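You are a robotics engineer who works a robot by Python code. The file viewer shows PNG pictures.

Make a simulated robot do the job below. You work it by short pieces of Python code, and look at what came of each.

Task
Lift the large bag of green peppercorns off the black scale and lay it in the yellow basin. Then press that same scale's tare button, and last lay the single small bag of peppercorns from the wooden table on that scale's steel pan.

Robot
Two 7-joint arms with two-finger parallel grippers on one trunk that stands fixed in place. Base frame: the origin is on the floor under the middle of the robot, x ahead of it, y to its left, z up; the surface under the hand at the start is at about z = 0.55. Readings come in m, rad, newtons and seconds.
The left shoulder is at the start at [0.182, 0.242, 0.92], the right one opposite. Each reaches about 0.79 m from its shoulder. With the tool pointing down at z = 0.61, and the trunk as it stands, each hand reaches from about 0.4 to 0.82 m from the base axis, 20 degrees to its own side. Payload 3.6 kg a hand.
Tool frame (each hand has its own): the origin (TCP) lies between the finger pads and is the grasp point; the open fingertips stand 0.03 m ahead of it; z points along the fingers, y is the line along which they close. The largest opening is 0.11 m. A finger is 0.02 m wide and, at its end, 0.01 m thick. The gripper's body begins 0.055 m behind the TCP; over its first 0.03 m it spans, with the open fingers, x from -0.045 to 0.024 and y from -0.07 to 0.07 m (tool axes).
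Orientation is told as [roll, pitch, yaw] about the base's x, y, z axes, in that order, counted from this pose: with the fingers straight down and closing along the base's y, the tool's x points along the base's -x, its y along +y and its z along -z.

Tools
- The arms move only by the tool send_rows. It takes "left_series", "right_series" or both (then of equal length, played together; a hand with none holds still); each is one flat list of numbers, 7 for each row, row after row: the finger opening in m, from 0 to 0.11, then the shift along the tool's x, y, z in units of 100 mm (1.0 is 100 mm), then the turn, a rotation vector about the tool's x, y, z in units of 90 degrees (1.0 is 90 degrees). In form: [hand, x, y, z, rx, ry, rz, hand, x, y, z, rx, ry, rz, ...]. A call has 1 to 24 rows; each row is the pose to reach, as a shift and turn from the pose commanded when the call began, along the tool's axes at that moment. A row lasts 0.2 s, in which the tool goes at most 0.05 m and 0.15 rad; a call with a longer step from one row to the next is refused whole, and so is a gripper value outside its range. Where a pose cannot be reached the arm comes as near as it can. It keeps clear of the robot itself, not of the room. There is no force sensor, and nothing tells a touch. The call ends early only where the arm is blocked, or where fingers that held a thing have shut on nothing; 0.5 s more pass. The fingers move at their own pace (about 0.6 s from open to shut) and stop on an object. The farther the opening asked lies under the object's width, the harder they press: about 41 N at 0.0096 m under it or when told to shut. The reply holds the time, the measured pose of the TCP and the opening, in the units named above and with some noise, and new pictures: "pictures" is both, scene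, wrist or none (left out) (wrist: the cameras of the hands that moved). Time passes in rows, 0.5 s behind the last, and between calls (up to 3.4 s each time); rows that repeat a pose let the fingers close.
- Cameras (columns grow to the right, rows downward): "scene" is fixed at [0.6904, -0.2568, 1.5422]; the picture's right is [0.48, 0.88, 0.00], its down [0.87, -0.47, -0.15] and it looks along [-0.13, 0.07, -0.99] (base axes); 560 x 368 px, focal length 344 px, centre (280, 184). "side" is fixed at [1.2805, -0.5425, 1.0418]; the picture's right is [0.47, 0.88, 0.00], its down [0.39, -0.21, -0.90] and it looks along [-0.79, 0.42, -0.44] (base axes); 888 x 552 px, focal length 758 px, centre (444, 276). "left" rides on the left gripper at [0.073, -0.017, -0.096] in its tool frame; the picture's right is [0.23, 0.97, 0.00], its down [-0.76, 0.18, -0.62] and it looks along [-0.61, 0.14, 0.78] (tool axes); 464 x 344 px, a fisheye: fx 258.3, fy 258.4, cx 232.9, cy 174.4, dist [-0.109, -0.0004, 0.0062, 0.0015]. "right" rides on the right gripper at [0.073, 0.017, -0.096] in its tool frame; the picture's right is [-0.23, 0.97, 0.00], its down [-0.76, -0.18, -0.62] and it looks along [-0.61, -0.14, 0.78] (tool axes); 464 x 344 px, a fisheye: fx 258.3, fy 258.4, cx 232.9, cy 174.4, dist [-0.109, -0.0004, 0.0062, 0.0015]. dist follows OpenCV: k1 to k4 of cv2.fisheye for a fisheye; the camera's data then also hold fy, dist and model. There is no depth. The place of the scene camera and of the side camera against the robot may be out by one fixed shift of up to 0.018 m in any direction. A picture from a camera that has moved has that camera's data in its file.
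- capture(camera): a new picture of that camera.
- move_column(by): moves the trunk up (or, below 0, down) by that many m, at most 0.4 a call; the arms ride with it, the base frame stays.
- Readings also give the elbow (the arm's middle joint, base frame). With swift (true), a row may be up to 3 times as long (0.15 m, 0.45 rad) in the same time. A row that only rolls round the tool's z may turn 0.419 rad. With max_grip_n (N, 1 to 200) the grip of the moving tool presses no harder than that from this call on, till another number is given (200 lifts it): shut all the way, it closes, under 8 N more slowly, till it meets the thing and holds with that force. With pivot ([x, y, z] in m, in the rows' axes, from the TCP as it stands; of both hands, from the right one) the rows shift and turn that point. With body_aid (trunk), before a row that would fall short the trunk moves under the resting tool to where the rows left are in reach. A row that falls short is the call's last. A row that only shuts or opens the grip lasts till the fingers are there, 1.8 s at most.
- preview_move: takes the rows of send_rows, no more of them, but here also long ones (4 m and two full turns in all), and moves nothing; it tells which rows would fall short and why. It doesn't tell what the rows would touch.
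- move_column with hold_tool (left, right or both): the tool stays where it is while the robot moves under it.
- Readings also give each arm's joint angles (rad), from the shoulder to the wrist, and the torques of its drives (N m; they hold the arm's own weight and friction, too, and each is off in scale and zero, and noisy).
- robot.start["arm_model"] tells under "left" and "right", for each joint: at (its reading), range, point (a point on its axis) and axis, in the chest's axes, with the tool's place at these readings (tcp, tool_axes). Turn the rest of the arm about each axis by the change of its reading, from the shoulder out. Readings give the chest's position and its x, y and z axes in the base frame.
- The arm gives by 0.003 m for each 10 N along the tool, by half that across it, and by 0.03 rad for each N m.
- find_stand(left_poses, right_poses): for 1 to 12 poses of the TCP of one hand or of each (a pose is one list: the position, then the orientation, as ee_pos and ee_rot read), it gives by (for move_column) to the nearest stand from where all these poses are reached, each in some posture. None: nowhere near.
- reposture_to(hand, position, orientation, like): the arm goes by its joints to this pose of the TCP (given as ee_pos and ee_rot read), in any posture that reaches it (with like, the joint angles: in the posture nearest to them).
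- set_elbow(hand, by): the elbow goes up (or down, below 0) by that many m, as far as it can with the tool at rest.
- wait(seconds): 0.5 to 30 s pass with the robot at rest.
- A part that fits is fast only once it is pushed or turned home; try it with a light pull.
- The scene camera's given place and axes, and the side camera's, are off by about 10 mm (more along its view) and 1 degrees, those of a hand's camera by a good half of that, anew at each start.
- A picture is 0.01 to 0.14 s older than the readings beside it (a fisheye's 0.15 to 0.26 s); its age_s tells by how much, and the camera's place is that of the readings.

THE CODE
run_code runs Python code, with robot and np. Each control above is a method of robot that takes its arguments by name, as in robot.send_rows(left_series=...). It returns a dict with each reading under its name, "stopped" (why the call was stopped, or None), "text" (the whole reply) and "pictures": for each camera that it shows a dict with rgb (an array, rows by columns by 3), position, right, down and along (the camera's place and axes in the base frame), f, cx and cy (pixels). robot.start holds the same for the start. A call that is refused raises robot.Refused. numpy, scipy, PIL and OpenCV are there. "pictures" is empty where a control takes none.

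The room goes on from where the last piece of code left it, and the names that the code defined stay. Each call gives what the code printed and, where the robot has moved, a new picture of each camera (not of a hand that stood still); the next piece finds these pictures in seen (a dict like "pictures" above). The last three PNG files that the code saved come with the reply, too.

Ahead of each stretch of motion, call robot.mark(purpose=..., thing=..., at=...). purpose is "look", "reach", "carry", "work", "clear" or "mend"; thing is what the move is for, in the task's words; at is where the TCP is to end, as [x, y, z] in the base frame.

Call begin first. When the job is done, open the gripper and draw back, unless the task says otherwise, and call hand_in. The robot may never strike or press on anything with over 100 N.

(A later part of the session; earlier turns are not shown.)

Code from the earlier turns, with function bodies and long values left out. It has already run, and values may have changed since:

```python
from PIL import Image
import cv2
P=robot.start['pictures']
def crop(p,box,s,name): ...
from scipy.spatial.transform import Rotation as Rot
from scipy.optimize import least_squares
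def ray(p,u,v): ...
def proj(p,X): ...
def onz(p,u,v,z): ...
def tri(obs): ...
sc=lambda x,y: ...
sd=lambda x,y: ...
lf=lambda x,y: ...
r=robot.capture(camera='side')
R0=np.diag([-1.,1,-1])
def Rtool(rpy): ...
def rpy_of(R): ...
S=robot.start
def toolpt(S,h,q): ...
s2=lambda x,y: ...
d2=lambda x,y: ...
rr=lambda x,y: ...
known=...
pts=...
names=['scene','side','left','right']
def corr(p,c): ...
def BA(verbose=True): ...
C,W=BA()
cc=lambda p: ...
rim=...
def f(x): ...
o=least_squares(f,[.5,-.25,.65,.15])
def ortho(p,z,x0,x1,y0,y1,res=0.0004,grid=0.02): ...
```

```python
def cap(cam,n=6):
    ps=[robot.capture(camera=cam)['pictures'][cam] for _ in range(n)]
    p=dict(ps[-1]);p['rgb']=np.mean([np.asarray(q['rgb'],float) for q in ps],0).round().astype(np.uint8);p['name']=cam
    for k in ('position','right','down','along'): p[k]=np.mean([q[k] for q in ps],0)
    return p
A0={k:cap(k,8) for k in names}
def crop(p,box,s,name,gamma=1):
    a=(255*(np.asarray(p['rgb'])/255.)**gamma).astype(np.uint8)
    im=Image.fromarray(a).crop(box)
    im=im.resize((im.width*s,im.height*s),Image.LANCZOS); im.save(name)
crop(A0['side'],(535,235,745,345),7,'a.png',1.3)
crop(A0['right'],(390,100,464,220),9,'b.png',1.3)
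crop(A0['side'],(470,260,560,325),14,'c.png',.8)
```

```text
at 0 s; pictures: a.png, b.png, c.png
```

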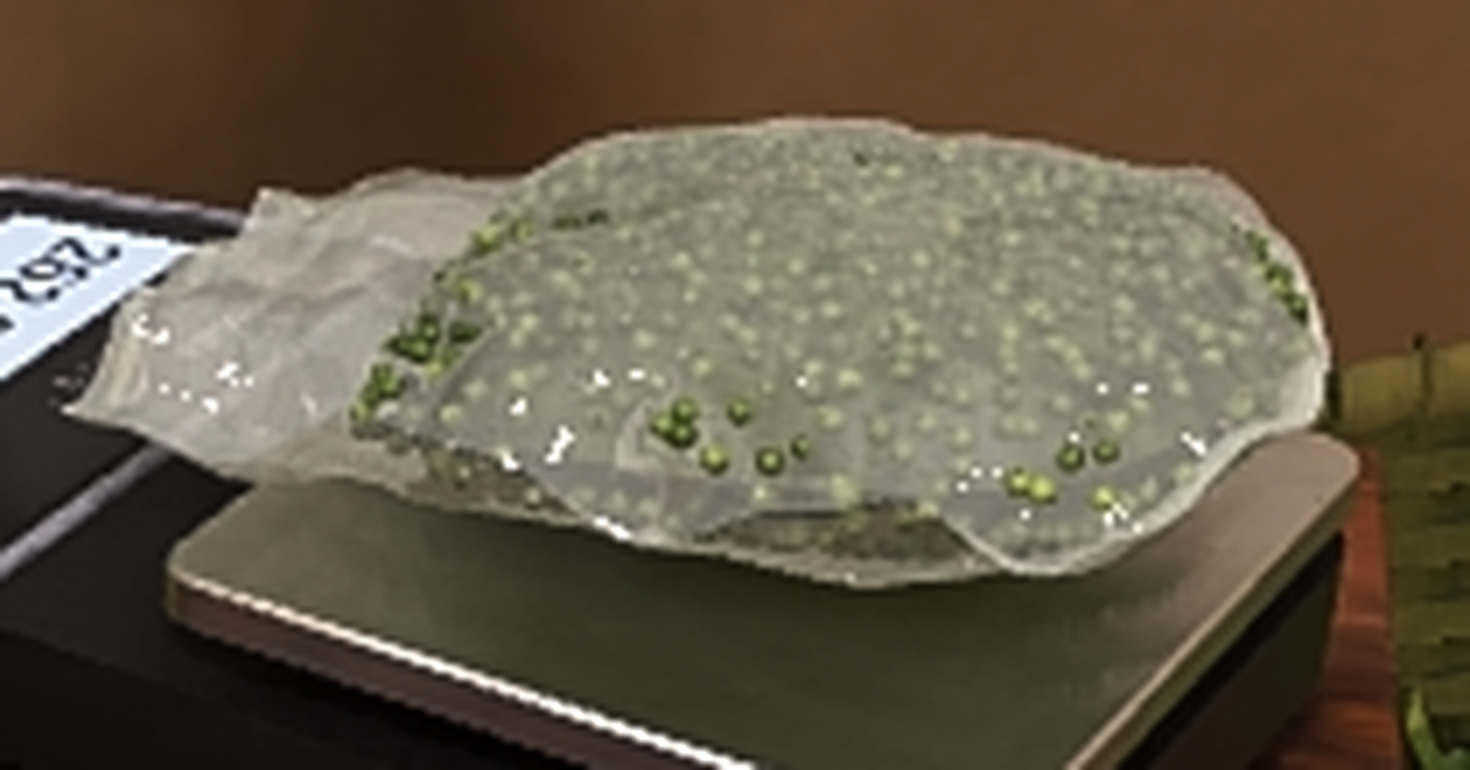

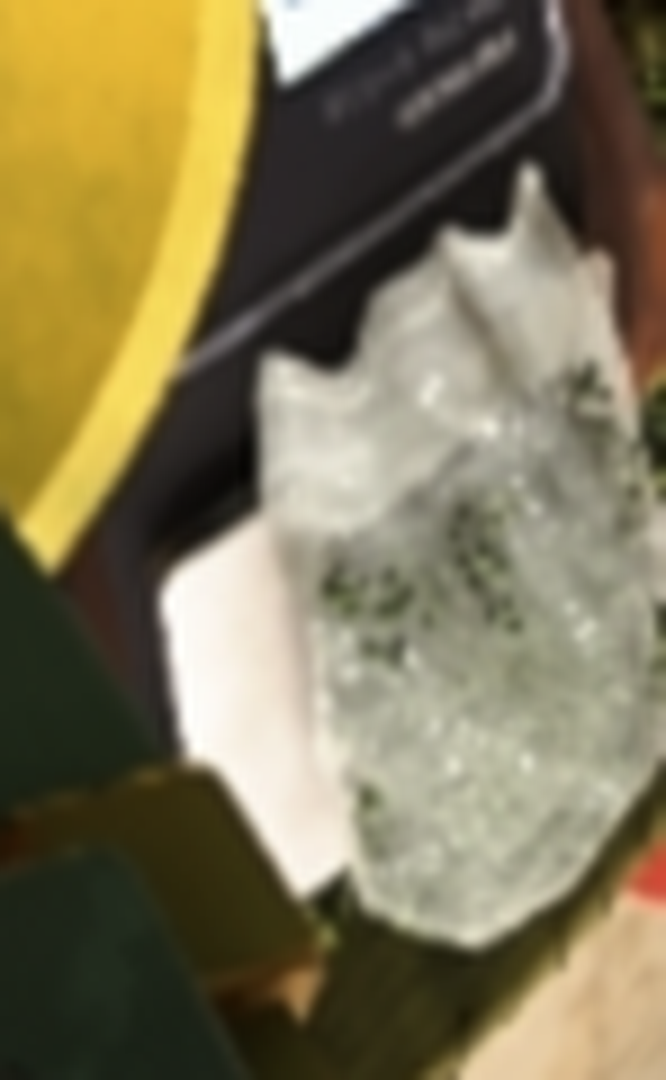

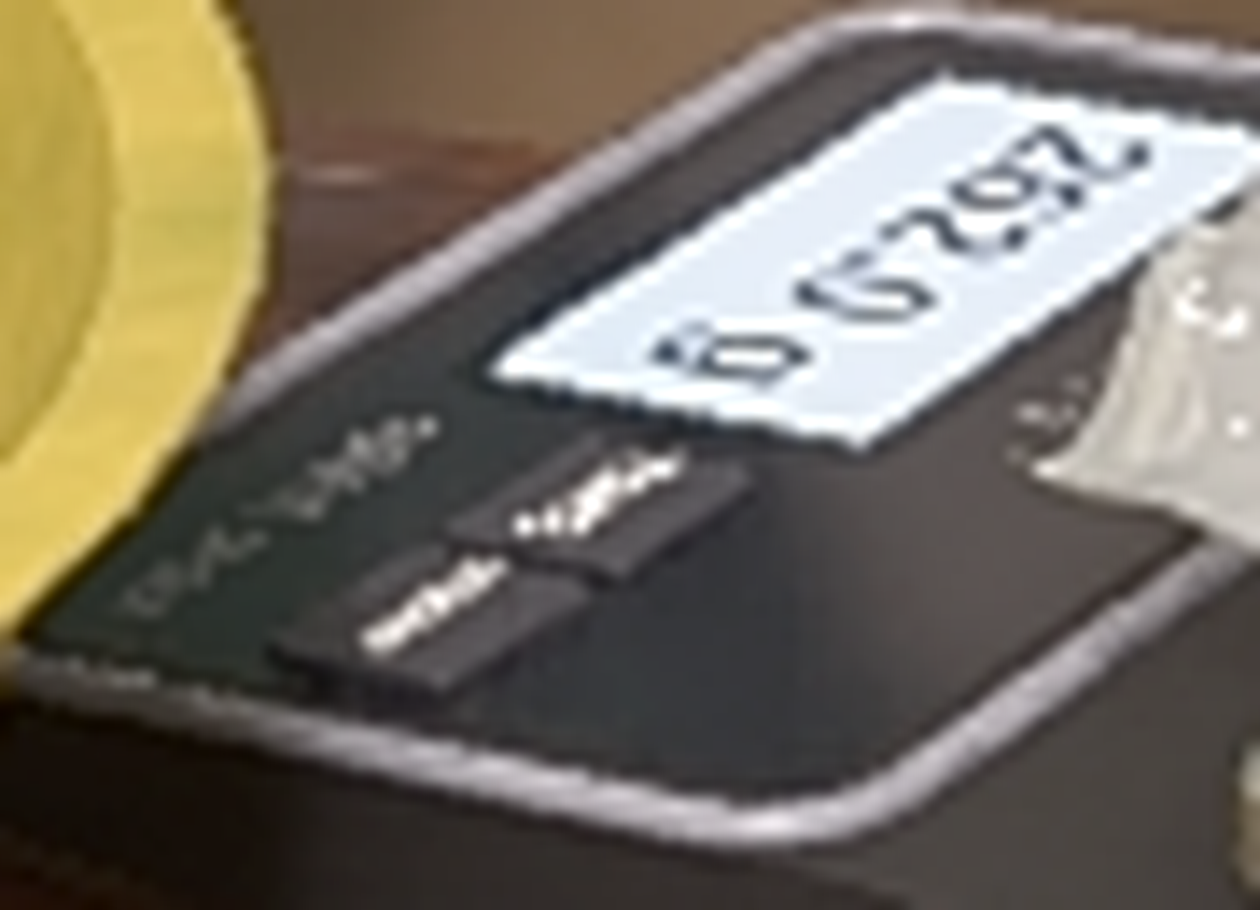

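```python
from scipy.spatial.transform import Slerp
from scipy.interpolate import PchipInterpolator
cmd={h:[np.array(S[h+'_ee_pos']),Rtool(S[h+'_ee_rot']),0.11] for h in('left','right')}
D=np.deg2rad
def Ry(yaw,pitch=0,roll=0): return Rtool(D([roll,pitch,yaw]))
def row(h,p,R,g):
    p0,Rc,_=cmd[h]
    return [float(np.clip(g,0,.11))]+list(Rc.T@(np.array(p)-p0)/.1)+list(Rot.from_matrix(Rc.T@R).as_rotvec()/(np.pi/2))
def flat(h,poses): return [float(v) for q in poses for v in row(h,*q)]
def path(h,wps,v=.04,w=.12,n=None):
    wps=[cmd[h]]+list(wps)
    ps=np.array([q[0] for q in wps],float);Rs=[q[1] for q in wps];gs=[q[2] for q in wps]
    rv=np.array([Rot.from_matrix(R@Rs[0].T).as_rotvec() for R in Rs])
    L=[max(np.linalg.norm(ps[i+1]-ps[i])/v,np.linalg.norm(rv[i+1]-rv[i])/w,1e-3) for i in range(len(ps)-1)]
    s=np.r_[0,np.cumsum(L)]
    F=PchipInterpolator(s,np.c_[ps,rv,gs])
    N=n or max(2,int(np.ceil(s[-1]*1.35)))
    while True:
        t=np.arange(0,N+1)/N;a=.25
        u=np.where(t<a,t*t/(2*a),np.where(t>1-a,1-a-(1-t)**2/(2*a),t-a/2))/(1-a)
        Q=F(u*s[-1])
        if np.linalg.norm(np.diff(Q[:,:3],axis=0),axis=1).max()<.049 and np.linalg.norm(np.diff(Q[:,3:6],axis=0),axis=1).max()<.147: break
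        N+=1
    return [[q[:3],Rot.from_rotvec(q[3:6]).as_matrix()@Rs[0],q[6]] for q in Q[1:]]
last=S
def go(left=None,right=None,**kw):
    global last
    a={}
    if left and right:
        n=max(len(left),len(right));left=left+[left[-1]]*(n-len(left));right=right+[right[-1]]*(n-len(right))
    if left:a['left_series']=flat('left',left)
    if right:a['right_series']=flat('right',right)
    r=robot.send_rows(**a,**kw);last=r
    for h,q in(('left',left),('right',right)):
        if q:
            cmd[h]=[np.array(q[-1][0]),q[-1][1],q[-1][2]]
            print(h,'pos',np.array(r[h+'_ee_pos']),'err',np.array(r[h+'_ee_pos'])-cmd[h][0],'rot',np.rad2deg(r[h+'_ee_rot']),'grip',r[h+'_grip_width'],'\n  q',r[h+'_joint angles'],'tau',r[h+'_joint torques'],'elbow',r[h+'_elbow'])
    print('t',r['time'],'stopped',r['stopped'])
    if r['stopped']: print(r['text'])
    return r
def prev(h,poses): print(robot.preview_move(**{h+'_series':flat(h,poses)})['text'])
prev('left',[([.68,.04,.72],Ry(30),.11),([.68,.04,.645],Ry(30),.11),([.68,.04,.75],Ry(30),.11),([.51,-.25,.75],Ry(0),.11),([.51,-.25,.60],Ry(0),.11)])
prev('right',[([.68,.04,.75],Ry(30),.11),([.68,.04,.645],Ry(30),.11),([.68,.04,.75],Ry(30),.11),([.51,-.25,.75],Ry(30),.11),([.51,-.25,.60],Ry(30),.11)])
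Image.fromarray(ortho(cc(P['scene']),.565,.58,.82,-.58,-.32,res=.0003)).save('a.png')
Image.fromarray(ortho(cc(P['side']),.565,.58,.82,-.58,-.32,res=.0003)).save('b.png')
```

```text
left hand would fall short: row 4, 5 (row 4: joint 2 at its end (1 is at the shoulder); short by 0.069 m and 0.105 rad; no clear posture reaches the last pose from here; it does with the tool turned by [-0.524, 0.0, 0.0] rad about the base axes; with body_aid the robot looks for a place from which the rows are in reach)
right hand would fall short: row 1, 2, 3, 4 (row 1: joint 2 at its end (1 is at the shoulder); short by 0.195 m and 0.209 rad; another posture of the arm reaches the last pose; with body_aid the robot looks for a place from which the rows are in reach)
at 0 s; pictures: scene, side, a.png, b.png
```

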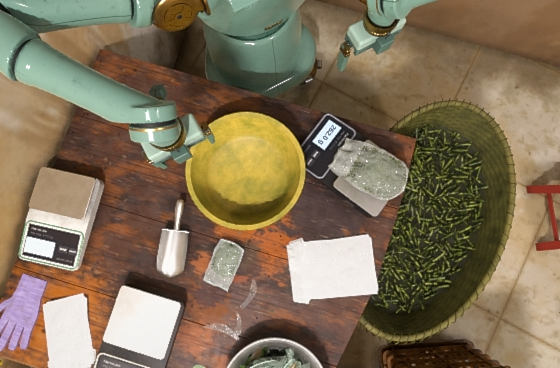

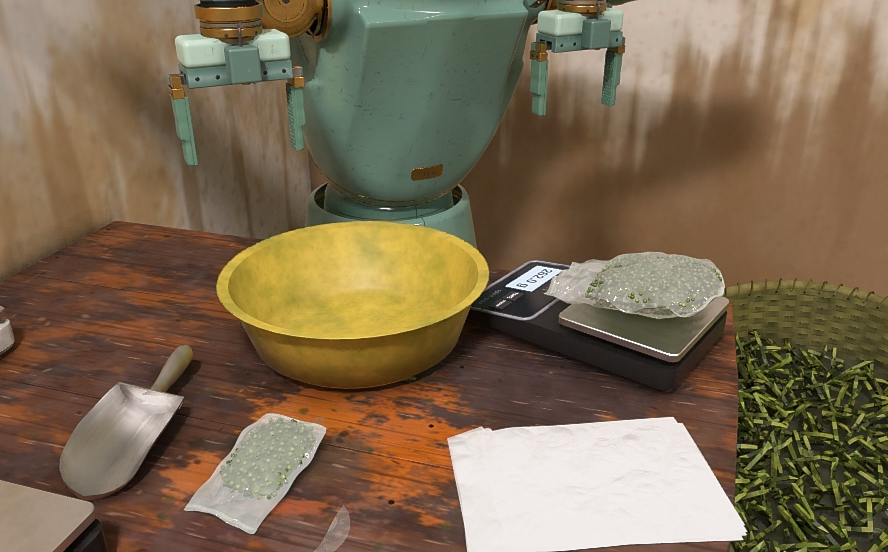

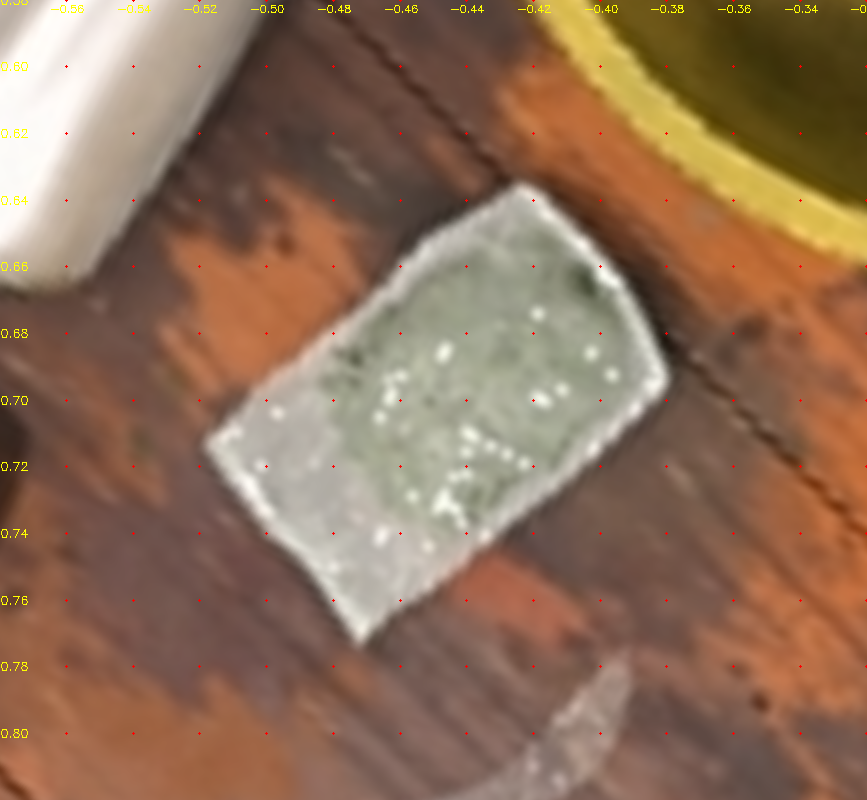

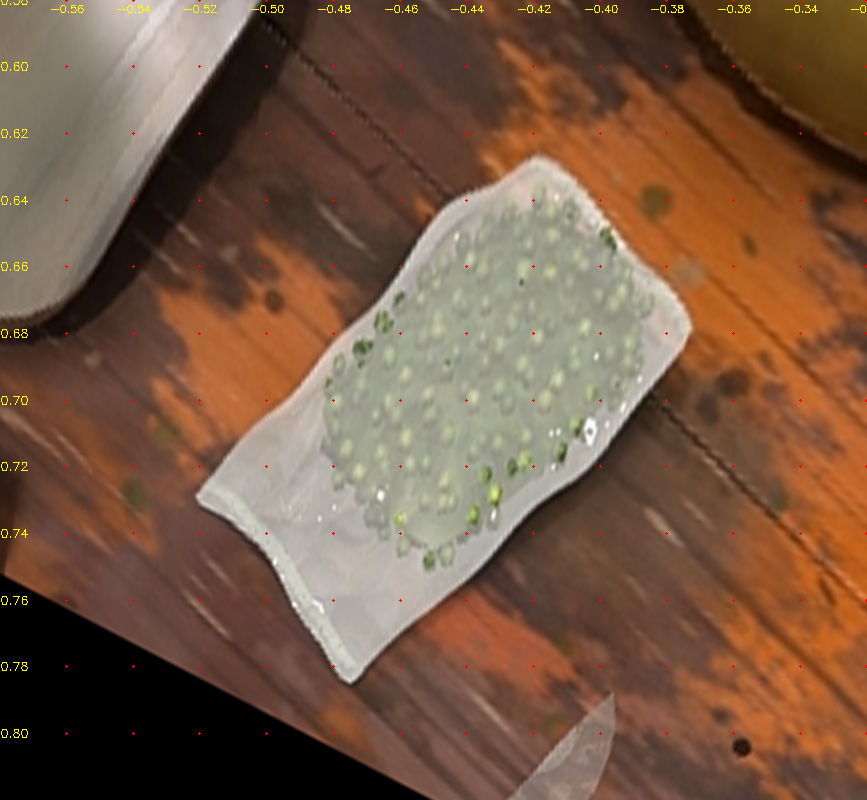

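```python
AM=S['arm_model']
def fk(h,q,st=None):
    st=st or last
    m=AM[h];R=np.eye(3);t=np.zeros(3);J=[]
    for i in range(7):
        a=np.array(m['axis'][i]);a/=np.linalg.norm(a);p=np.array(m['point'][i])
        J.append(R@p+t)
        Ri=Rot.from_rotvec(a*(q[i]-m['at'][i])).as_matrix()
        t=t+R@(p-Ri@p);R=R@Ri
    Cx=np.array(st['chest axes']).T;cp=np.array(st['chest position'])
    return cp+Cx@(R@np.array(m['tcp'])+t),Cx@R@np.array(m['tool_axes']).T,np.array(J)@Cx.T+cp
for h in('left','right'): print(fk(h,S[h+'_joint angles']))
def ik(h,p,R,q0=None,reg=1e-3):
    q0=np.array(last[h+'_joint angles'] if q0 is None else q0);rg=np.array(AM[h]['range'])
    def f(q):
        a,b,_=fk(h,q);return np.r_[a-p,.2*Rot.from_matrix(b@R.T).as_rotvec(),reg*(q-q0)]
    o=least_squares(f,np.clip(q0,rg[:,0]+.031,rg[:,1]-.031),bounds=(rg[:,0]+.03,rg[:,1]-.03))
    return o.x,np.linalg.norm(o.fun[:6])
def fs(h,poses):
    print(h,robot.find_stand(**{h+'_poses':[list(map(float,np.r_[p,rpy_of(R)])) for p,R in poses]})['text'])
fs('right',[([.68,.04,.645],Ry(30))])
fs('right',[([.68,.04,.72],Ry(30))])
fs('right',[([.68,.0,.65],Ry(30))])
fs('right',[([.68,.04,.72],Ry(30,-20)),([.68,.04,.645],Ry(30,-20))])
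fs('left',[([.51,-.22,.60],Ry(0))])
fs('left',[([.51,-.25,.60],Ry(-50,-20)),([.51,-.25,.72],Ry(-50,-20))])
print(Ry(30,-20))
```

```text
(array([0.4247, 0.1028, 0.8086]), array([[-1.    , -0.0029, -0.0021],
       [-0.0029,  1.    ,  0.0001],
       [ 0.0021,  0.0001, -1.    ]]), array([[0.1821, 0.173 , 0.9213],
       [0.1821, 0.241 , 0.9213],
       [0.2588, 0.2929, 0.9352],
       [0.4528, 0.39  , 0.974 ],
       [0.4627, 0.2947, 0.987 ],
       [0.4251, 0.1029, 0.9985],
       [0.425 , 0.1028, 0.9436]]))
(array([ 0.4376, -0.3653,  0.8121]), array([[-1.    , -0.0002,  0.0028],
       [-0.0002,  1.    , -0.0002],
       [-0.0028, -0.0002, -1.    ]]), array([[ 0.182 , -0.1744,  0.9213],
       [ 0.1821, -0.2424,  0.9214],
       [ 0.1787, -0.3238,  0.9675],
       [ 0.2002, -0.5141,  1.0764],
       [ 0.289 , -0.4793,  1.0604],
       [ 0.4371, -0.3653,  1.0021],
       [ 0.4373, -0.3653,  0.9471]]))
right by: None
right by: 0.0
right by: 0.0
right by: 0.0
left by: None
left by: None
[[-0.8138 -0.5     0.2962]
 [-0.4698  0.866   0.171 ]
 [-0.342   0.     -0.9397]]
at 0 s; pictures: scene, side
```

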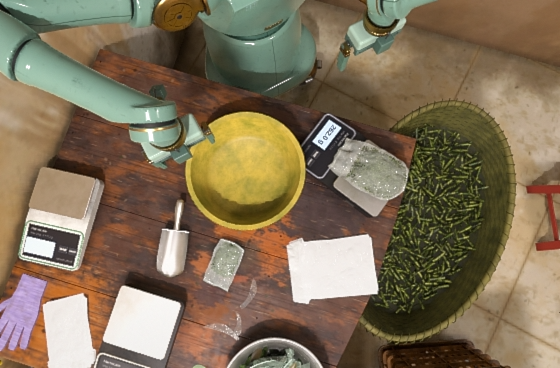

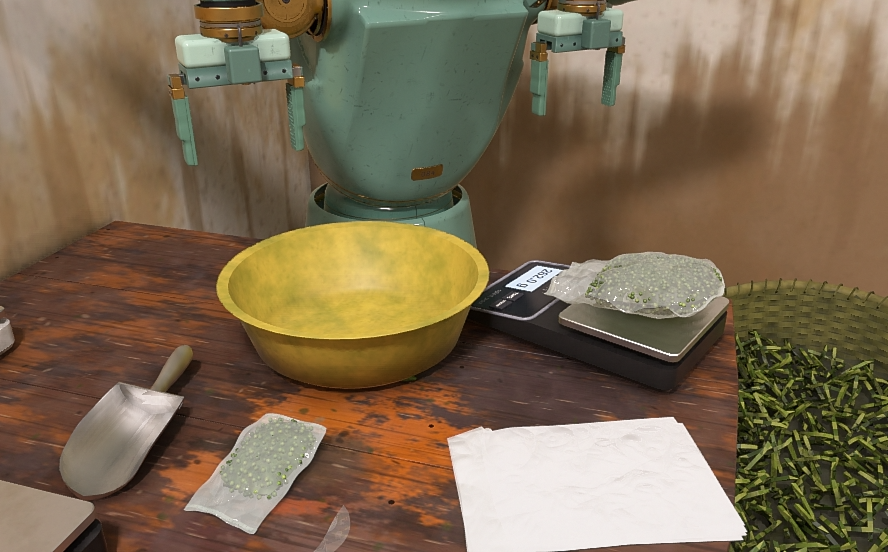

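```python
rng=np.random.default_rng(0)
h='right';rg=np.array(AM[h]['range']);q0=np.array(S['right_joint angles'])
Rg=Ry(30,-20);pg=np.array([.675,.037,.645]);ppre=pg-Rg[:,2]*.11
print(ppre)
sols=[]
for i in range(150):
    q,e=ik(h,ppre,Rg,rng.uniform(rg[:,0],rg[:,1]),reg=1e-4)
    if e<1e-3 and q[1]<1.5:
        T=[fk(h,q0+(q-q0)*t) for t in np.linspace(0,1,15)]
        ps=np.array([a[0] for a in T]);L=np.linalg.norm(np.diff(ps,axis=0),axis=1).sum()
        rot=sum(Rot.from_matrix(T[j][1]@T[j+1][1].T).magnitude() for j in range(14))
        sols.append((L,rot,q,T[-1][2][3],ps[:,2].min()))
sols.sort(key=lambda a:a[0])
for a in sols[:25]: print(round(a[0],2),round(a[1],2),np.round(a[2],2),np.round(a[3],2),round(a[4],2))
```

```text
[0.6424 0.0182 0.7484]
0.5 1.81 [ 2.39  0.17 -1.99  1.58  1.96 -1.16  1.2 ] [ 0.48 -0.27  1.01] 0.73
0.5 1.87 [ 2.43  0.15 -2.05  1.58  1.99 -1.09  1.17] [ 0.48 -0.26  1.03] 0.73
0.51 2.02 [ 2.54  0.08 -2.2   1.58  2.09 -0.94  1.09] [ 0.47 -0.24  1.05] 0.74
0.51 2.02 [ 2.54  0.08 -2.2   1.58  2.09 -0.93  1.09] [ 0.47 -0.24  1.05] 0.74
0.51 1.55 [ 2.14  0.23 -1.68  1.58  1.83 -1.49  1.3 ] [ 0.49 -0.29  0.95] 0.72
0.52 1.54 [ 2.14  0.24 -1.67  1.58  1.83 -1.49  1.3 ] [ 0.49 -0.29  0.95] 0.72
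0.52 1.46 [ 2.05  0.24 -1.56  1.58  1.8  -1.61  1.32] [ 0.49 -0.29  0.92] 0.71
0.53 1.39 [ 1.98  0.23 -1.46  1.58  1.77 -1.71  1.34] [ 0.49 -0.29  0.9 ] 0.71
0.53 1.38 [ 1.96  0.23 -1.45  1.58  1.77 -1.72  1.34] [ 0.49 -0.29  0.9 ] 0.71
0.54 1.33 [ 1.91  0.22 -1.37  1.58  1.75 -1.8   1.36] [ 0.49 -0.28  0.88] 0.7
0.54 1.31 [ 1.88  0.22 -1.34  1.58  1.74 -1.84  1.36] [ 0.49 -0.28  0.88] 0.7
0.55 1.22 [ 1.77  0.19 -1.2   1.58  1.7  -1.99  1.39] [ 0.48 -0.27  0.85] 0.7
0.55 1.21 [ 1.76  0.18 -1.18  1.58  1.7  -2.    1.39] [ 0.48 -0.27  0.84] 0.7
0.55 2.32 [ 2.7  -0.06 -2.43  1.58  2.35 -0.69  0.86] [ 0.44 -0.2   1.09] 0.73
0.56 1.16 [ 1.69  0.15 -1.09  1.58  1.68 -2.1   1.4 ] [ 0.48 -0.26  0.83] 0.69
0.56 1.14 [ 1.67  0.14 -1.06  1.58  1.67 -2.14  1.4 ] [ 0.48 -0.26  0.82] 0.69
0.56 1.12 [ 1.65  0.13 -1.03  1.58  1.66 -2.17  1.41] [ 0.48 -0.26  0.81] 0.69
0.57 1.05 [ 1.56  0.07 -0.91  1.58  1.63 -2.31  1.42] [ 0.47 -0.24  0.79] 0.68
0.57 1.04 [ 1.55  0.06 -0.9   1.58  1.63 -2.33  1.42] [ 0.47 -0.24  0.79] 0.68
0.58 0.98 [ 1.46 -0.02 -0.78  1.58  1.59 -2.48  1.43] [ 0.45 -0.22  0.77] 0.68
0.59 0.94 [ 1.41 -0.08 -0.69  1.58  1.56 -2.58  1.43] [ 0.44 -0.2   0.76] 0.67
0.59 2.5 [ 2.76 -0.15 -2.54  1.58  2.55 -0.59  0.7 ] [ 0.43 -0.18  1.1 ] 0.72
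0.59 0.91 [ 1.38 -0.12 -0.64  1.58  1.54 -2.65  1.43] [ 0.44 -0.19  0.75] 0.67
0.6 0.88 [ 1.34 -0.17 -0.57  1.58  1.51 -2.72  1.42] [ 0.43 -0.17  0.74] 0.67
0.6 0.88 [ 1.33 -0.18 -0.56  1.58  1.5  -2.73  1.42] [ 0.43 -0.17  0.74] 0.67
at 0 s; pictures: none, as the robot has not moved
```

```python
ppre=pg-Rg[:,2]*.12
qpre,e=ik(h,ppre,Rg,[2.25,.21,-1.8,1.58,1.88,-1.35,1.26],reg=1e-4);print(ppre,qpre,e)
for t in np.linspace(0,1,11):
    a,b,J=fk(h,q0+(qpre-q0)*t);print(a,np.rad2deg(rpy_of(b)).round(),J[3],J[5])
print(ik(h,pg,Rg,qpre),ik(h,pg+[.02,.02,-.02],Rg,qpre),ik(h,[.52,-.26,.59],Rg,qpre),ik(h,[.52,-.26,.59],Ry(0,-20),qpre))
def camat(h,p,R):
    q=dict(P[h]);Rs=Rtool(S[h+'_ee_rot']);M=R@Rs.T
    q['position']=p+M@(P[h]['position']-np.array(S[h+'_ee_pos']))
    for k in('right','down','along'):q[k]=M@P[h][k]
    return q
c=camat('right',ppre,Rg)
for X in [W['btn1'],W['btn2'],W['flap1'],[.7,-.018,.63],[.655,.1,.63],[.745,.075,.63]]: print(proj(c,X))
```

```text
[0.6395 0.0165 0.7578] [ 2.265   0.2264 -1.8018  1.5959  1.8976 -1.3638  1.2682] 3.922057171723282e-09
[ 0.4376 -0.3653  0.8121] [-0. -0.  0.] [ 0.2002 -0.5141  1.0764] [ 0.4371 -0.3653  1.0021]
[ 0.4574 -0.3763  0.7971] [10. -4. -7.] [ 0.1867 -0.5394  1.021 ] [ 0.4412 -0.4066  0.984 ]
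[ 0.4817 -0.3706  0.776 ] [ 19.  -5. -12.] [ 0.193  -0.5527  0.9635] [ 0.4543 -0.4285  0.955 ]
[ 0.511  -0.3459  0.7547] [ 27.  -4. -13.] [ 0.2183 -0.5534  0.9113] [ 0.4785 -0.4272  0.9233]
[ 0.5426 -0.3031  0.7385] [ 33.  -4. -12.] [ 0.2592 -0.5419  0.8712] [ 0.5114 -0.4022  0.8976]
[ 0.5719 -0.2463  0.7303] [36. -4. -8.] [ 0.3102 -0.5187  0.848 ] [ 0.5468 -0.3558  0.8836]
[ 0.5947 -0.1819  0.7298] [36. -5. -2.] [ 0.3642 -0.4852  0.8442] [ 0.5772 -0.2931  0.8829]
[ 0.6094 -0.1174  0.7341] [32. -8.  5.] [ 0.4144 -0.4431  0.8594] [ 0.5968 -0.2209  0.893 ]
[ 0.6182 -0.0599  0.7401] [ 25. -12.  13.] [ 0.4543 -0.3943  0.8909] [ 0.6028 -0.1465  0.9086]
[ 0.6263 -0.0145  0.747 ] [ 14. -16.  21.] [ 0.4791 -0.3408  0.9339] [ 0.5967 -0.0765  0.9241]
[0.6395 0.0165 0.7578] [  0. -20.  30.] [ 0.4863 -0.2848  0.9824] [ 0.5832 -0.016   0.9364]
(array([ 2.0242,  0.0931, -1.8702,  1.3122,  1.6974, -1.1926,  1.1253]), np.float64(3.1567206345236107e-06)) (array([ 1.9625, -0.0133, -1.8669,  1.1008,  1.7173, -1.1611,  1.0103]), np.float64(6.753817528927103e-06)) (array([ 1.9536,  1.1513, -2.0407,  2.2015,  1.209 , -1.034 ,  1.0303]), np.float64(1.2598006610502597e-05)) (array([ 1.9205,  1.0682, -2.017 ,  2.2447,  1.1465, -1.3081,  1.793 ]), np.float64(1.3997942389635036e-05))
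[150.3869 -56.1221]
[122.9011 -46.5962]
[148.2195 -11.9653]
[168.9339  89.2047]
[299.4805  77.6552]
[245.0118 131.4899]
at 0 s; pictures: none, as the robot has not moved
```

```python
ppre=np.array([.635,.014,.795])
qpre,e=ik(h,ppre,Rg,[2.3,.23,-1.75,1.58,1.9,-1.45,1.3],reg=1e-4);print(ppre,qpre,e)
print(min(fk(h,q0+(qpre-q0)*t)[0][2] for t in np.linspace(0,1,21)))
robot.mark(purpose='reach',thing='large bag of green peppercorns',at=[.675,.037,.645])
r=robot.reposture_to(hand='right',position=ppre.tolist(),orientation=rpy_of(Rg).tolist(),like=qpre.tolist());last=r
print(r['text'])
cmd['right']=[ppre,Rg,.11]
A1={k:cap(k,6) for k in ('right','side','scene')};S1=r
crop(A1['right'],(60,0,400,250),4,'a.png')
```

```text
[0.635 0.014 0.795] [ 2.3032  0.2461 -1.7307  1.608   1.9756 -1.4622  1.2854] 6.980347319404564e-09
0.748796415126886
time: 4.2
left_ee_pos: [0.4251, 0.1038, 0.8075]
left_ee_rot: [0.001, 0.006, 0.001]
left_grip_width: 0.1096
left_joint angles: [2.215, 0.588, -1.438, 2.335, -1.97, 2.002, -2.037]
left_joint torques: [9.76, -0.04, 6.77, -0.22, 0.03, -0.01, 0.1]
left_elbow: [0.453, 0.3915, 0.9732]
right_ee_pos: [0.6343, 0.0135, 0.7957]
right_ee_rot: [0.003, -0.351, 0.519]
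right_grip_width: 0.11
right_joint angles: [2.293, 0.253, -1.716, 1.616, 1.97, -1.478, 1.299]
right_joint torques: [16.01, 0.96, 7.48, -1.39, -0.09, 0.05, 0.12]
right_elbow: [0.48, -0.2932, 0.995]
trunk travel left (down, up): [-0.043, 0.72]
chest position: [0.1652, 0.0004, 0.9307]
chest axes: [[0.8897, 0.0, -0.4566], [0.0, 1.0, 0.0], [0.4566, 0.0, 0.8897]]
at 4 s; pictures: scene, right, side, a.png
```

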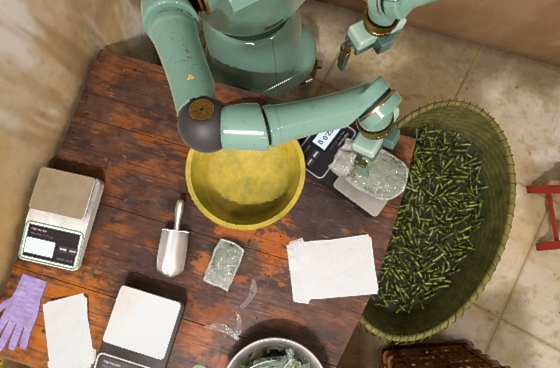

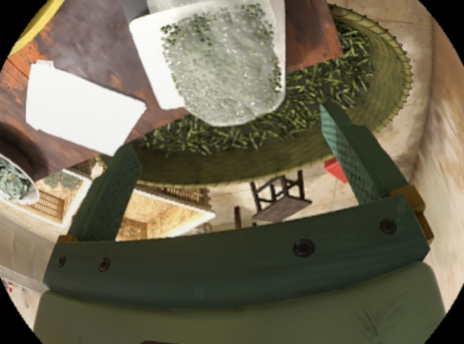

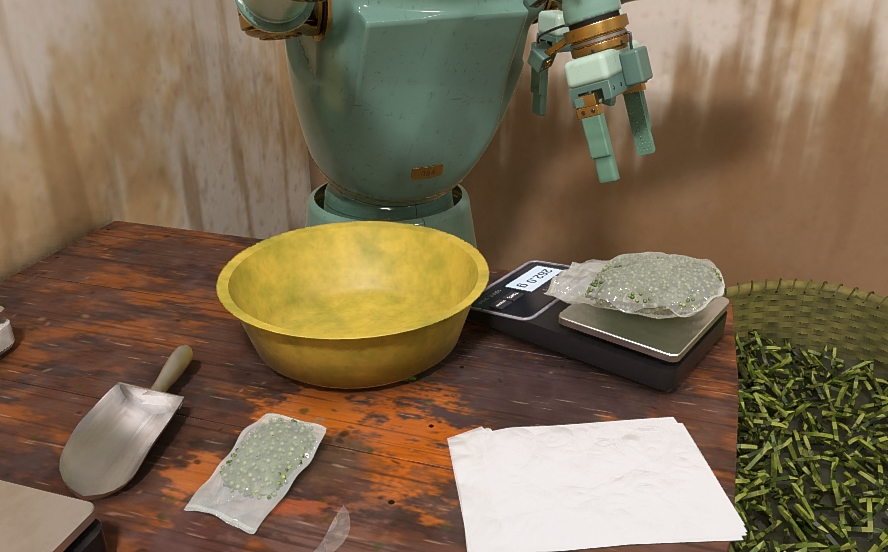

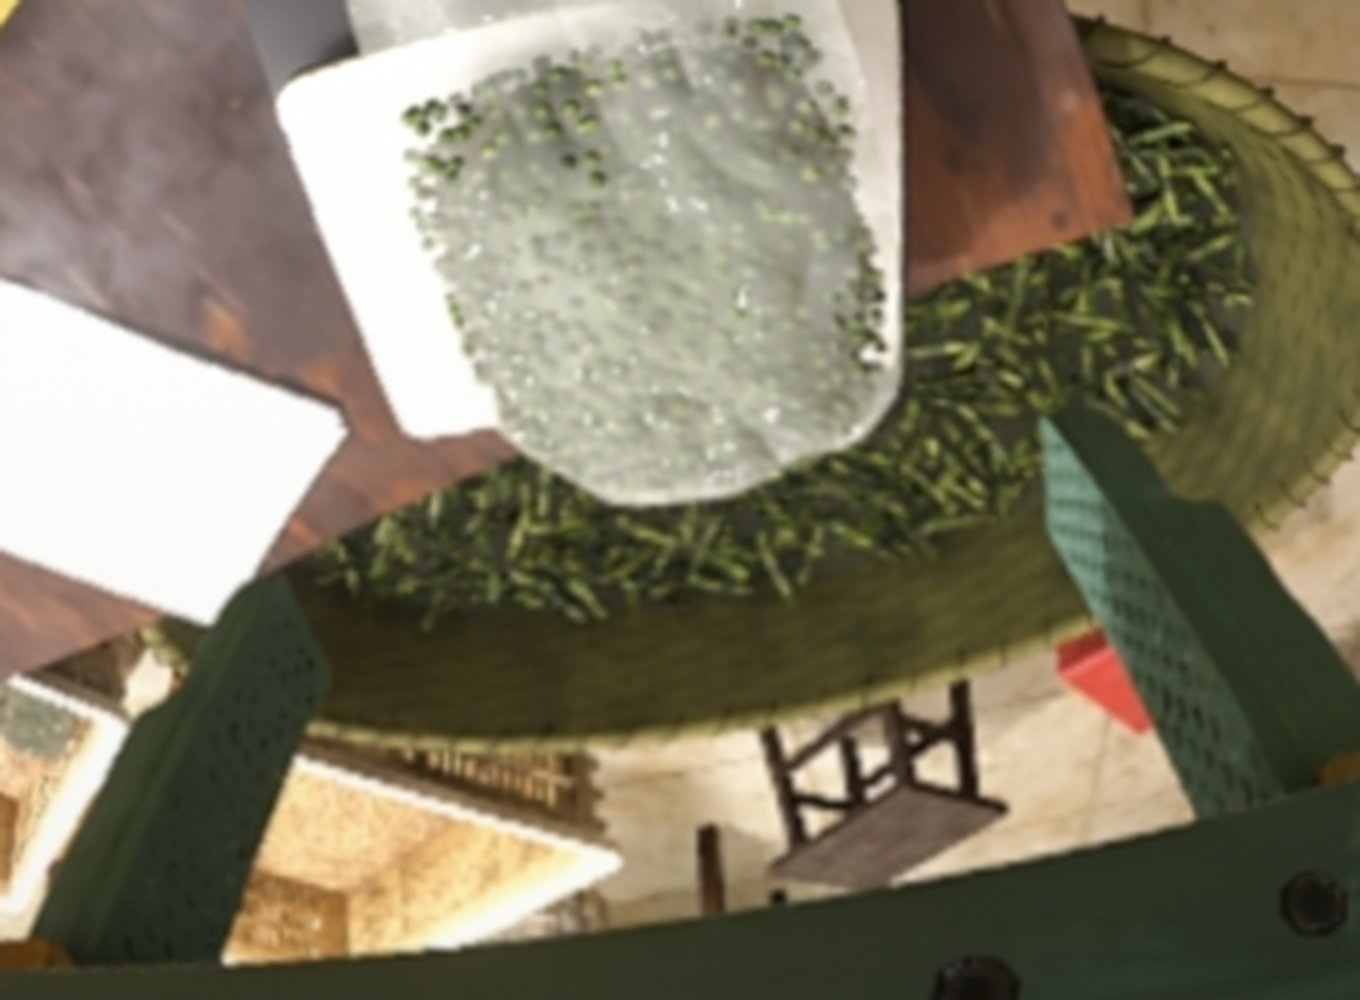

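```python
r1=lambda x,y:(60+x/4,y/4)
d3=lambda x,y:(535+x/7,235+y/7)
pts['tcorner'].append((A1['right'],r1(1135,222)))
pts['pap3']=[(P['scene'],sc(528,863)),(P['side'],(673.5,417)),(A1['right'],r1(339,411))]
pts['pap1'].append((A1['right'],(31,64)))
pts['pep1']=[(P['side'],d3(714,459)),(A1['right'],r1(457,315))]
pts['pep2']=[(P['side'],d3(769,461)),(A1['right'],r1(467,346))]
pts['pep3']=[(P['side'],d3(383,383)),(A1['right'],r1(420,118))]
pts['flap2']=[pts['flap2'][0],pts['flap2'][3]]
pts.pop('pap2');pts.pop('hole2')
C,W=BA()
Image.fromarray(ortho(cc(A1['right']),.632,.56,.80,-.10,.16,res=.00025,grid=.02)).save('a.png')
crop(A1['side'],(560,80,680,200),8,'b.png')
crop(A1['scene'],(330,100,420,220),8,'c.png')
```

```text
{'scene': array([-0.0087, -0.0009, -0.0081, -0.0221,  0.0029, -0.0006]), 'side': array([-0.0169,  0.0058, -0.0009, -0.0009,  0.0033, -0.0003]), 'left': array([ 0.004 ,  0.0008, -0.0006,  0.0019, -0.0025,  0.0057]), 'right': array([ 0.004 ,  0.0036,  0.0039, -0.0002,  0.0055, -0.0053])} 12.656488818626354
A [0.4812 0.0147 0.5773] [[-0.0, 0.4], [0.6, -0.1], [-0.3, -0.5], [-0.0, -0.0]]
B [0.5197 0.0319 0.5832] [[-0.2, 0.3], [0.0, 0.2], [0.2, -0.3]]
C [ 0.5536 -0.0438  0.5829] [[-0.2, -0.1], [0.1, 0.0], [-0.0, 0.0]]
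D [ 0.5138 -0.0603  0.5764] [[0.5, 0.6], [-0.1, -0.1], [-0.0, -0.3]]
pan1 [ 0.6549 -0.0767  0.6065] [[0.2, 0.0], [-0.1, 0.0]]
pan2 [ 0.7853 -0.0192  0.6063] [[-0.0, -0.0], [0.0, -0.0]]
flap1 [ 0.601  -0.0595  0.6058] [[0.7, -0.7], [-0.2, 0.0], [-0.4, 0.2]]
flap2 [0.5573 0.0194 0.6148] [[-0.0, 0.1], [0.1, -0.0]]
btn1 [ 0.5527 -0.0735  0.5846] [[-0.1, -0.0], [0.1, -0.0]]
btn2 [ 0.5632 -0.0987  0.5838] [[-0.6, -0.0], [0.2, -0.0]]
sb1 [ 0.714  -0.5208  0.5529] [[0.6, 0.2], [-0.0, -0.1], [-0.3, -0.1]]
sb2 [ 0.7725 -0.4742  0.5536] [[-0.0, -0.4], [-0.1, 0.1], [0.3, 0.2]]
sb3 [ 0.6912 -0.3774  0.576 ] [[-0.1, 0.0], [0.0, 0.0]]
sb4 [ 0.6343 -0.4213  0.5712] [[0.0, -0.0], [-0.0, -0.0]]
pap1 [ 0.7417 -0.27    0.5582] [[-0.2, 0.4], [0.3, -0.0], [-0.4, -0.4]]
hole1 [ 0.7914 -0.3542  0.5533] [[0.0, -0.0], [-0.0, -0.0]]
scoop [ 0.5749 -0.4907  0.5783] [[-0.2, -0.2], [-0.1, 0.0], [0.2, 0.1]]
tcorner [0.65   0.2212 0.5527] [[0.1, 0.2], [0.1, 0.3], [0.1, -0.4]]
pap3 [ 0.8219 -0.0481  0.5604] [[0.3, -0.2], [-0.4, 0.2], [0.3, 0.5]]
pep1 [ 0.7106 -0.011   0.6355] [[-0.0, 0.0], [0.0, 0.0]]
pep2 [ 0.7189 -0.0067  0.6381] [[0.2, -0.1], [-0.2, -0.2]]
pep3 [ 0.6531 -0.0322  0.6283] [[-0.0, 0.0], [0.0, 0.0]]
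[[0.6, -0.2], [-0.9, 0.3], [-0.3, -0.2], [-0.4, 0.3], [-0.1, -1.0], [-0.6, -0.1], [2.0, -0.0], [-1.4, 1.4], [1.8, 0.6], [-0.2, 0.3]]
at 4 s; pictures: a.png, b.png, c.png
```

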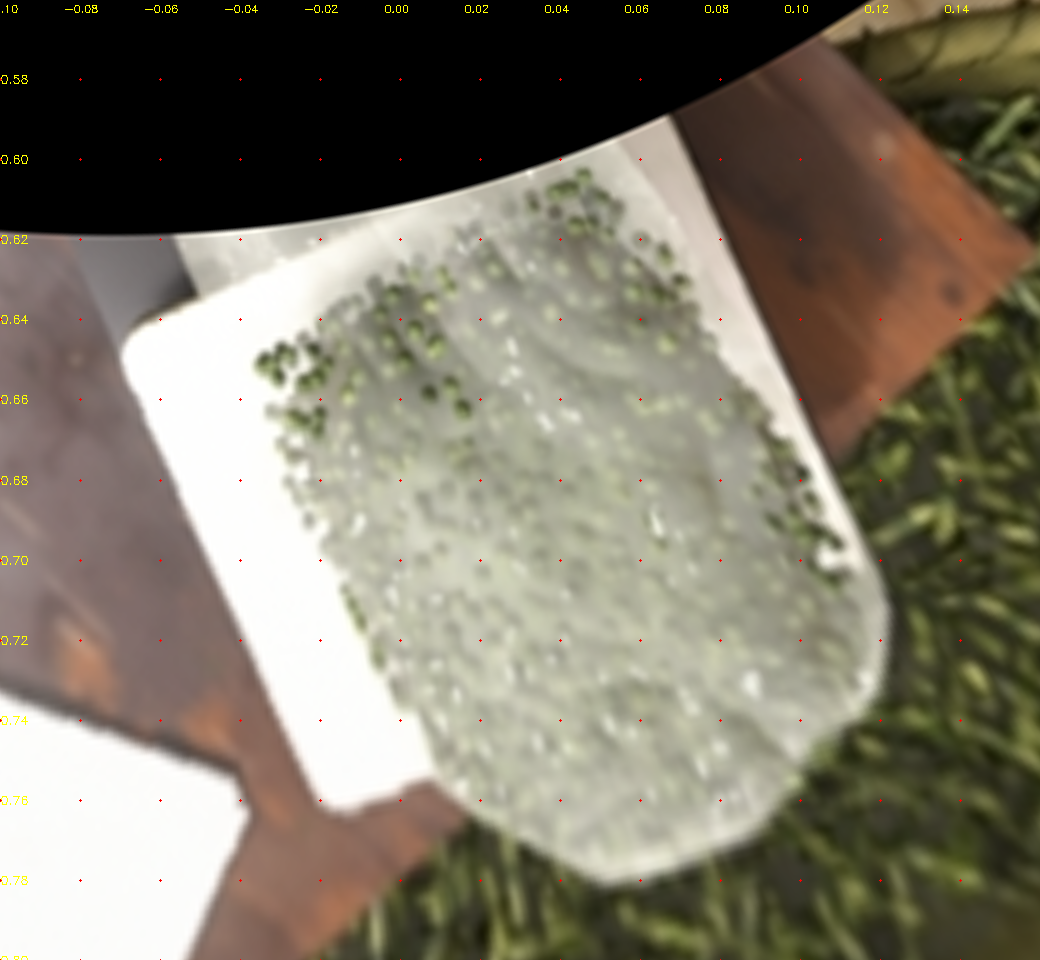

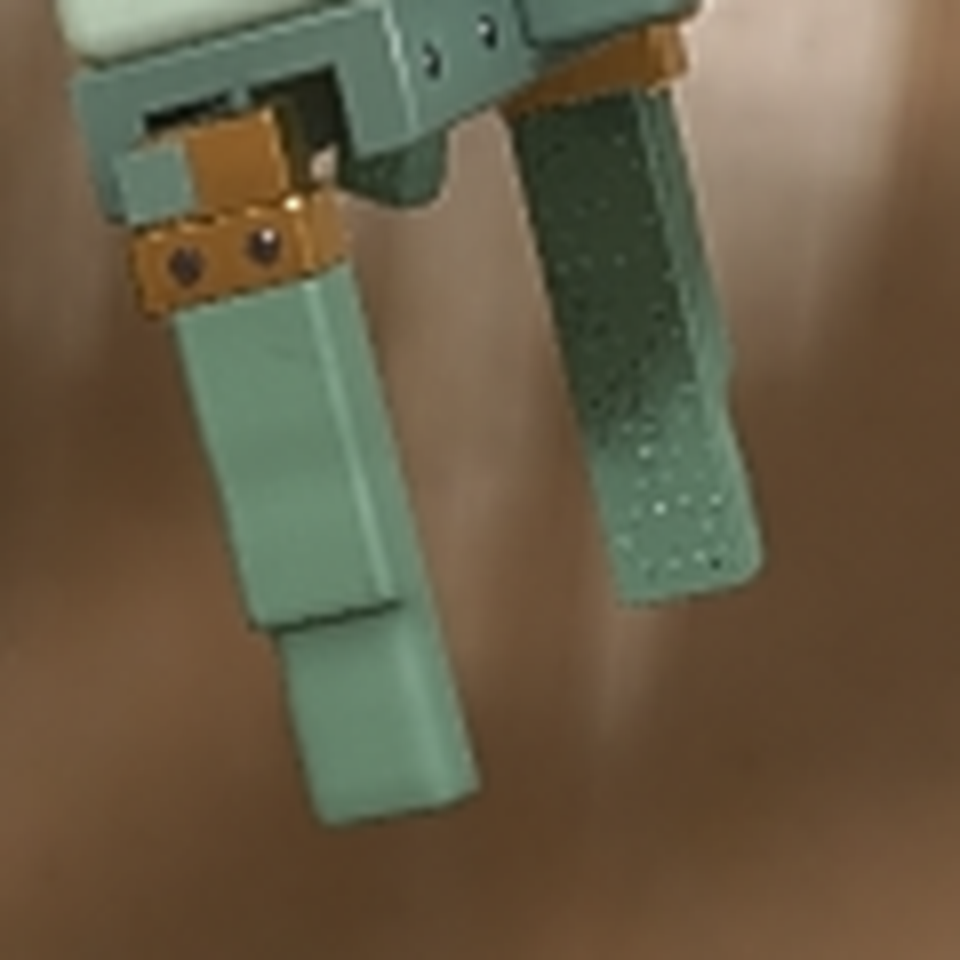

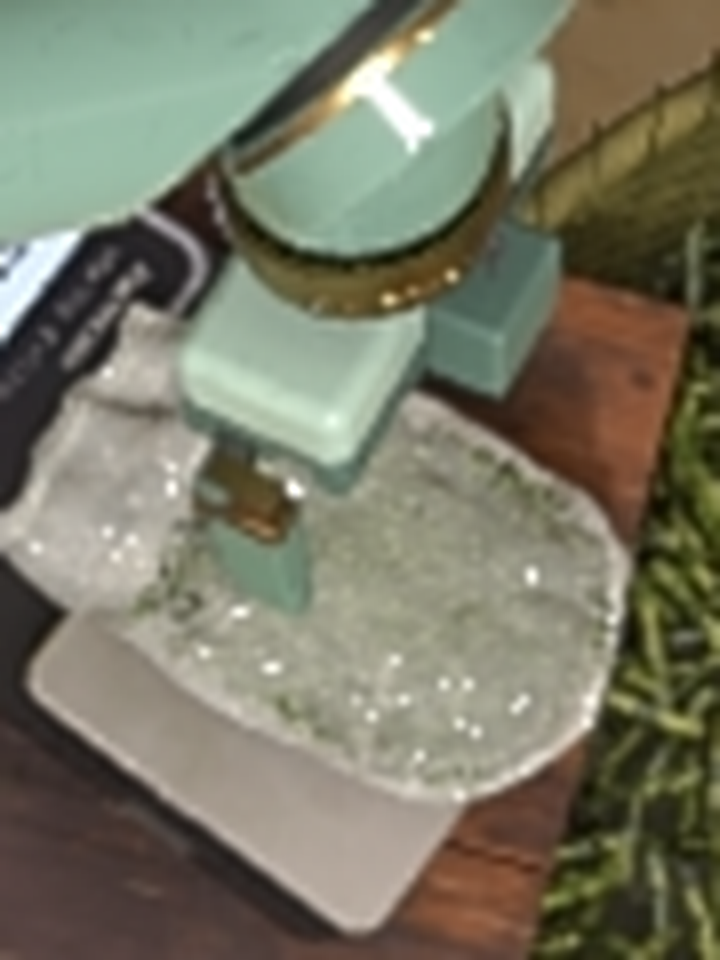

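```python
d4=lambda x,y:(560+x/8,80+y/8)
known=[(P['side'],(150+287/6,40+750/6),toolpt(S,'right',[-.009,-.055,.03])),
(P['side'],(150+878/6,40+665/6),toolpt(S,'right',[-.009,.055,.03])),
(P['side'],(500+274/6,692/6),toolpt(S,'left',[-.009,-.055,.03])),
(P['side'],(500+655/6,635/6),toolpt(S,'left',[-.009,.055,.03])),
(P['scene'],(320+195/9,645/9),toolpt(S,'left',[-.009,-.064,.03])),
(P['scene'],s2(217,217),toolpt(S,'right',[-.009,.06,.03])),
(A1['right'],r1(286,573),toolpt(S1,'right',[.01,-.055,.03])),
(A1['right'],r1(330,672),toolpt(S1,'right',[-.01,-.055,.03])),
(A1['right'],r1(1040,418),toolpt(S1,'right',[.01,.055,.03])),
(A1['right'],r1(1045,533),toolpt(S1,'right',[-.01,.055,.03])),
(P['left'],lf(345,243),toolpt(S,'left',[.009,-.06,.03])),
(P['left'],(324,149),toolpt(S,'left',[.009,.06,.03])),
(A1['side'],d4(320,828),toolpt(S1,'right',[.01,-.065,.03])),
(A1['side'],d4(482,792),toolpt(S1,'right',[-.01,-.055,.03])),
(A1['side'],d4(620,607),toolpt(S1,'right',[.01,.055,.03])),
(A1['side'],d4(768,574),toolpt(S1,'right',[-.01,.065,.03])),
(A1['scene'],(330+298/8,100+617/8),toolpt(S1,'right',[-.009,-.064,.03])),
]
C,W=BA()
c=cc(A1['right'])
Le=[r1(*q) for q in [(403,117),(405,156),(408,187),(413,216),(422,243),(434,266),(447,304),(461,347),(476,382),(497,425)]]
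Re=[r1(*q) for q in [(802,18),(817,57),(850,100),(855,128),(859,185),(877,235),(883,280),(887,345),(885,370)]]
yw=D(27);u=np.array([np.cos(yw),np.sin(yw),0]);n=np.array([-u[1],u[0],0])
for E in(Le,Re): print(np.array([[onz(c,*q,.636)@u,onz(c,*q,.636)@n] for q in E]).T)
```

```text
{'scene': array([-0.0098,  0.0038, -0.0071, -0.0176,  0.0043, -0.0012]), 'side': array([-0.0158,  0.0104, -0.0009,  0.0031,  0.003 ,  0.0019]), 'left': array([ 0.0047, -0.0019, -0.001 , -0.0019, -0.0008,  0.0029]), 'right': array([ 0.0054,  0.0005,  0.0037, -0.0053,  0.0043, -0.0048])} 12.196592519668805
A [0.4807 0.0155 0.5761] [[-0.0, 0.2], [0.3, -0.0], [-0.2, -0.2], [0.1, -0.1]]
B [0.5193 0.0326 0.5816] [[-0.3, 0.2], [0.1, 0.3], [0.2, -0.4]]
C [ 0.5535 -0.0429  0.5815] [[-0.1, -0.3], [0.1, 0.0], [-0.1, 0.1]]
D [ 0.5135 -0.0595  0.5753] [[0.5, 0.4], [-0.2, -0.1], [0.1, -0.1]]
pan1 [ 0.6553 -0.0762  0.6051] [[0.3, 0.0], [-0.1, 0.0]]
pan2 [ 0.7858 -0.0186  0.6041] [[-0.0, -0.0], [0.0, -0.0]]
flap1 [ 0.6009 -0.0585  0.6043] [[0.8, -0.9], [-0.1, 0.0], [-0.5, 0.2]]
flap2 [0.5572 0.0202 0.6133] [[0.0, -0.0], [-0.0, 0.0]]
btn1 [ 0.553  -0.073   0.5836] [[-0.0, -0.0], [0.0, -0.0]]
btn2 [ 0.5635 -0.0982  0.5828] [[-0.5, -0.0], [0.2, -0.0]]
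sb1 [ 0.7146 -0.5205  0.5517] [[0.5, 0.3], [-0.0, -0.1], [-0.2, -0.2]]
sb2 [ 0.7733 -0.474   0.5524] [[-0.1, -0.1], [-0.1, 0.0], [0.2, 0.0]]
sb3 [ 0.6916 -0.377   0.5745] [[-0.1, 0.0], [0.1, 0.0]]
sb4 [ 0.6347 -0.4209  0.57  ] [[-0.0, 0.0], [0.0, 0.0]]
pap1 [ 0.7413 -0.2693  0.5559] [[-0.3, 0.1], [0.2, 0.0], [-0.3, -0.2]]
hole1 [ 0.7916 -0.3539  0.5512] [[-0.1, 0.0], [0.0, 0.0]]
scoop [ 0.5748 -0.4902  0.577 ] [[-0.3, -0.4], [0.0, 0.1], [0.1, 0.2]]
tcorner [0.65   0.2229 0.5506] [[0.2, 0.2], [-0.0, 0.2], [0.1, -0.3]]
pap3 [ 0.8222 -0.0475  0.5581] [[0.3, -0.2], [-0.3, 0.1], [0.2, 0.4]]
pep1 [ 0.7104 -0.0098  0.6331] [[-0.2, 0.1], [0.2, 0.2]]
pep2 [ 0.7187 -0.0056  0.6357] [[0.1, -0.0], [-0.1, -0.1]]
pep3 [ 0.6524 -0.0309  0.626 ] [[-0.3, 0.0], [0.2, 0.2]]
[[0.4, -0.0], [-0.9, 0.4], [0.0, -0.1], [-0.0, 0.3], [-0.7, -0.1], [-0.1, 0.0], [-1.1, -1.1], [0.6, 0.1], [-0.4, -1.3], [0.3, 1.2], [0.7, -0.5], [0.3, 0.0], [0.2, 0.4], [0.4, -0.7], [0.1, 0.1], [0.3, -1.0], [-0.2, 0.3]]
[[ 0.5613  0.5726  0.5819  0.591   0.6001  0.6083  0.6217  0.6376  0.6514
   0.6696]
 [-0.3249 -0.3279 -0.33   -0.3315 -0.332  -0.3313 -0.3319 -0.3328 -0.3327
  -0.3318]]
[[ 0.5557  0.5673  0.5808  0.5894  0.6073  0.6241  0.6398  0.6639  0.6736]
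 [-0.2303 -0.2281 -0.2215 -0.221  -0.2214 -0.2177 -0.2169 -0.2167 -0.2176]]
at 4 s; pictures: none, as the robot has not moved
```

```python
Rg=Ry(28.5,-20)
pg=u*.600+n*(-.2760)+[0,0,.643];print(pg)
robot.mark(purpose='reach',thing='large bag of green peppercorns',at=pg.tolist())
r=go(right=path('right',[(pg-Rg[:,2]*.042,Rg,.11)],v=.025))
A2={k:cap(k,6) for k in ('right','side')};S2=r
crop(A2['right'],(60,0,400,250),4,'a.png')
crop(A2['side'],(480,160,750,380),5,'b.png')
```

```text
[0.6599 0.0265 0.643 ]
right pos [0.6478 0.0219 0.6842] err [0.0005 0.0023 0.0017] rot [  0.0573 -19.767   28.8198] grip 0.11 
  q [2.073, 0.204, -1.792, 1.536, 1.707, -1.332, 1.286] tau [17.51, 0.2, 7.55, -0.14, -0.24, 0.09, 0.12] elbow [0.4924, -0.2747, 0.9245]
t 5.9 stopped None
at 6 s; pictures: scene, right, side, a.png, b.png
```

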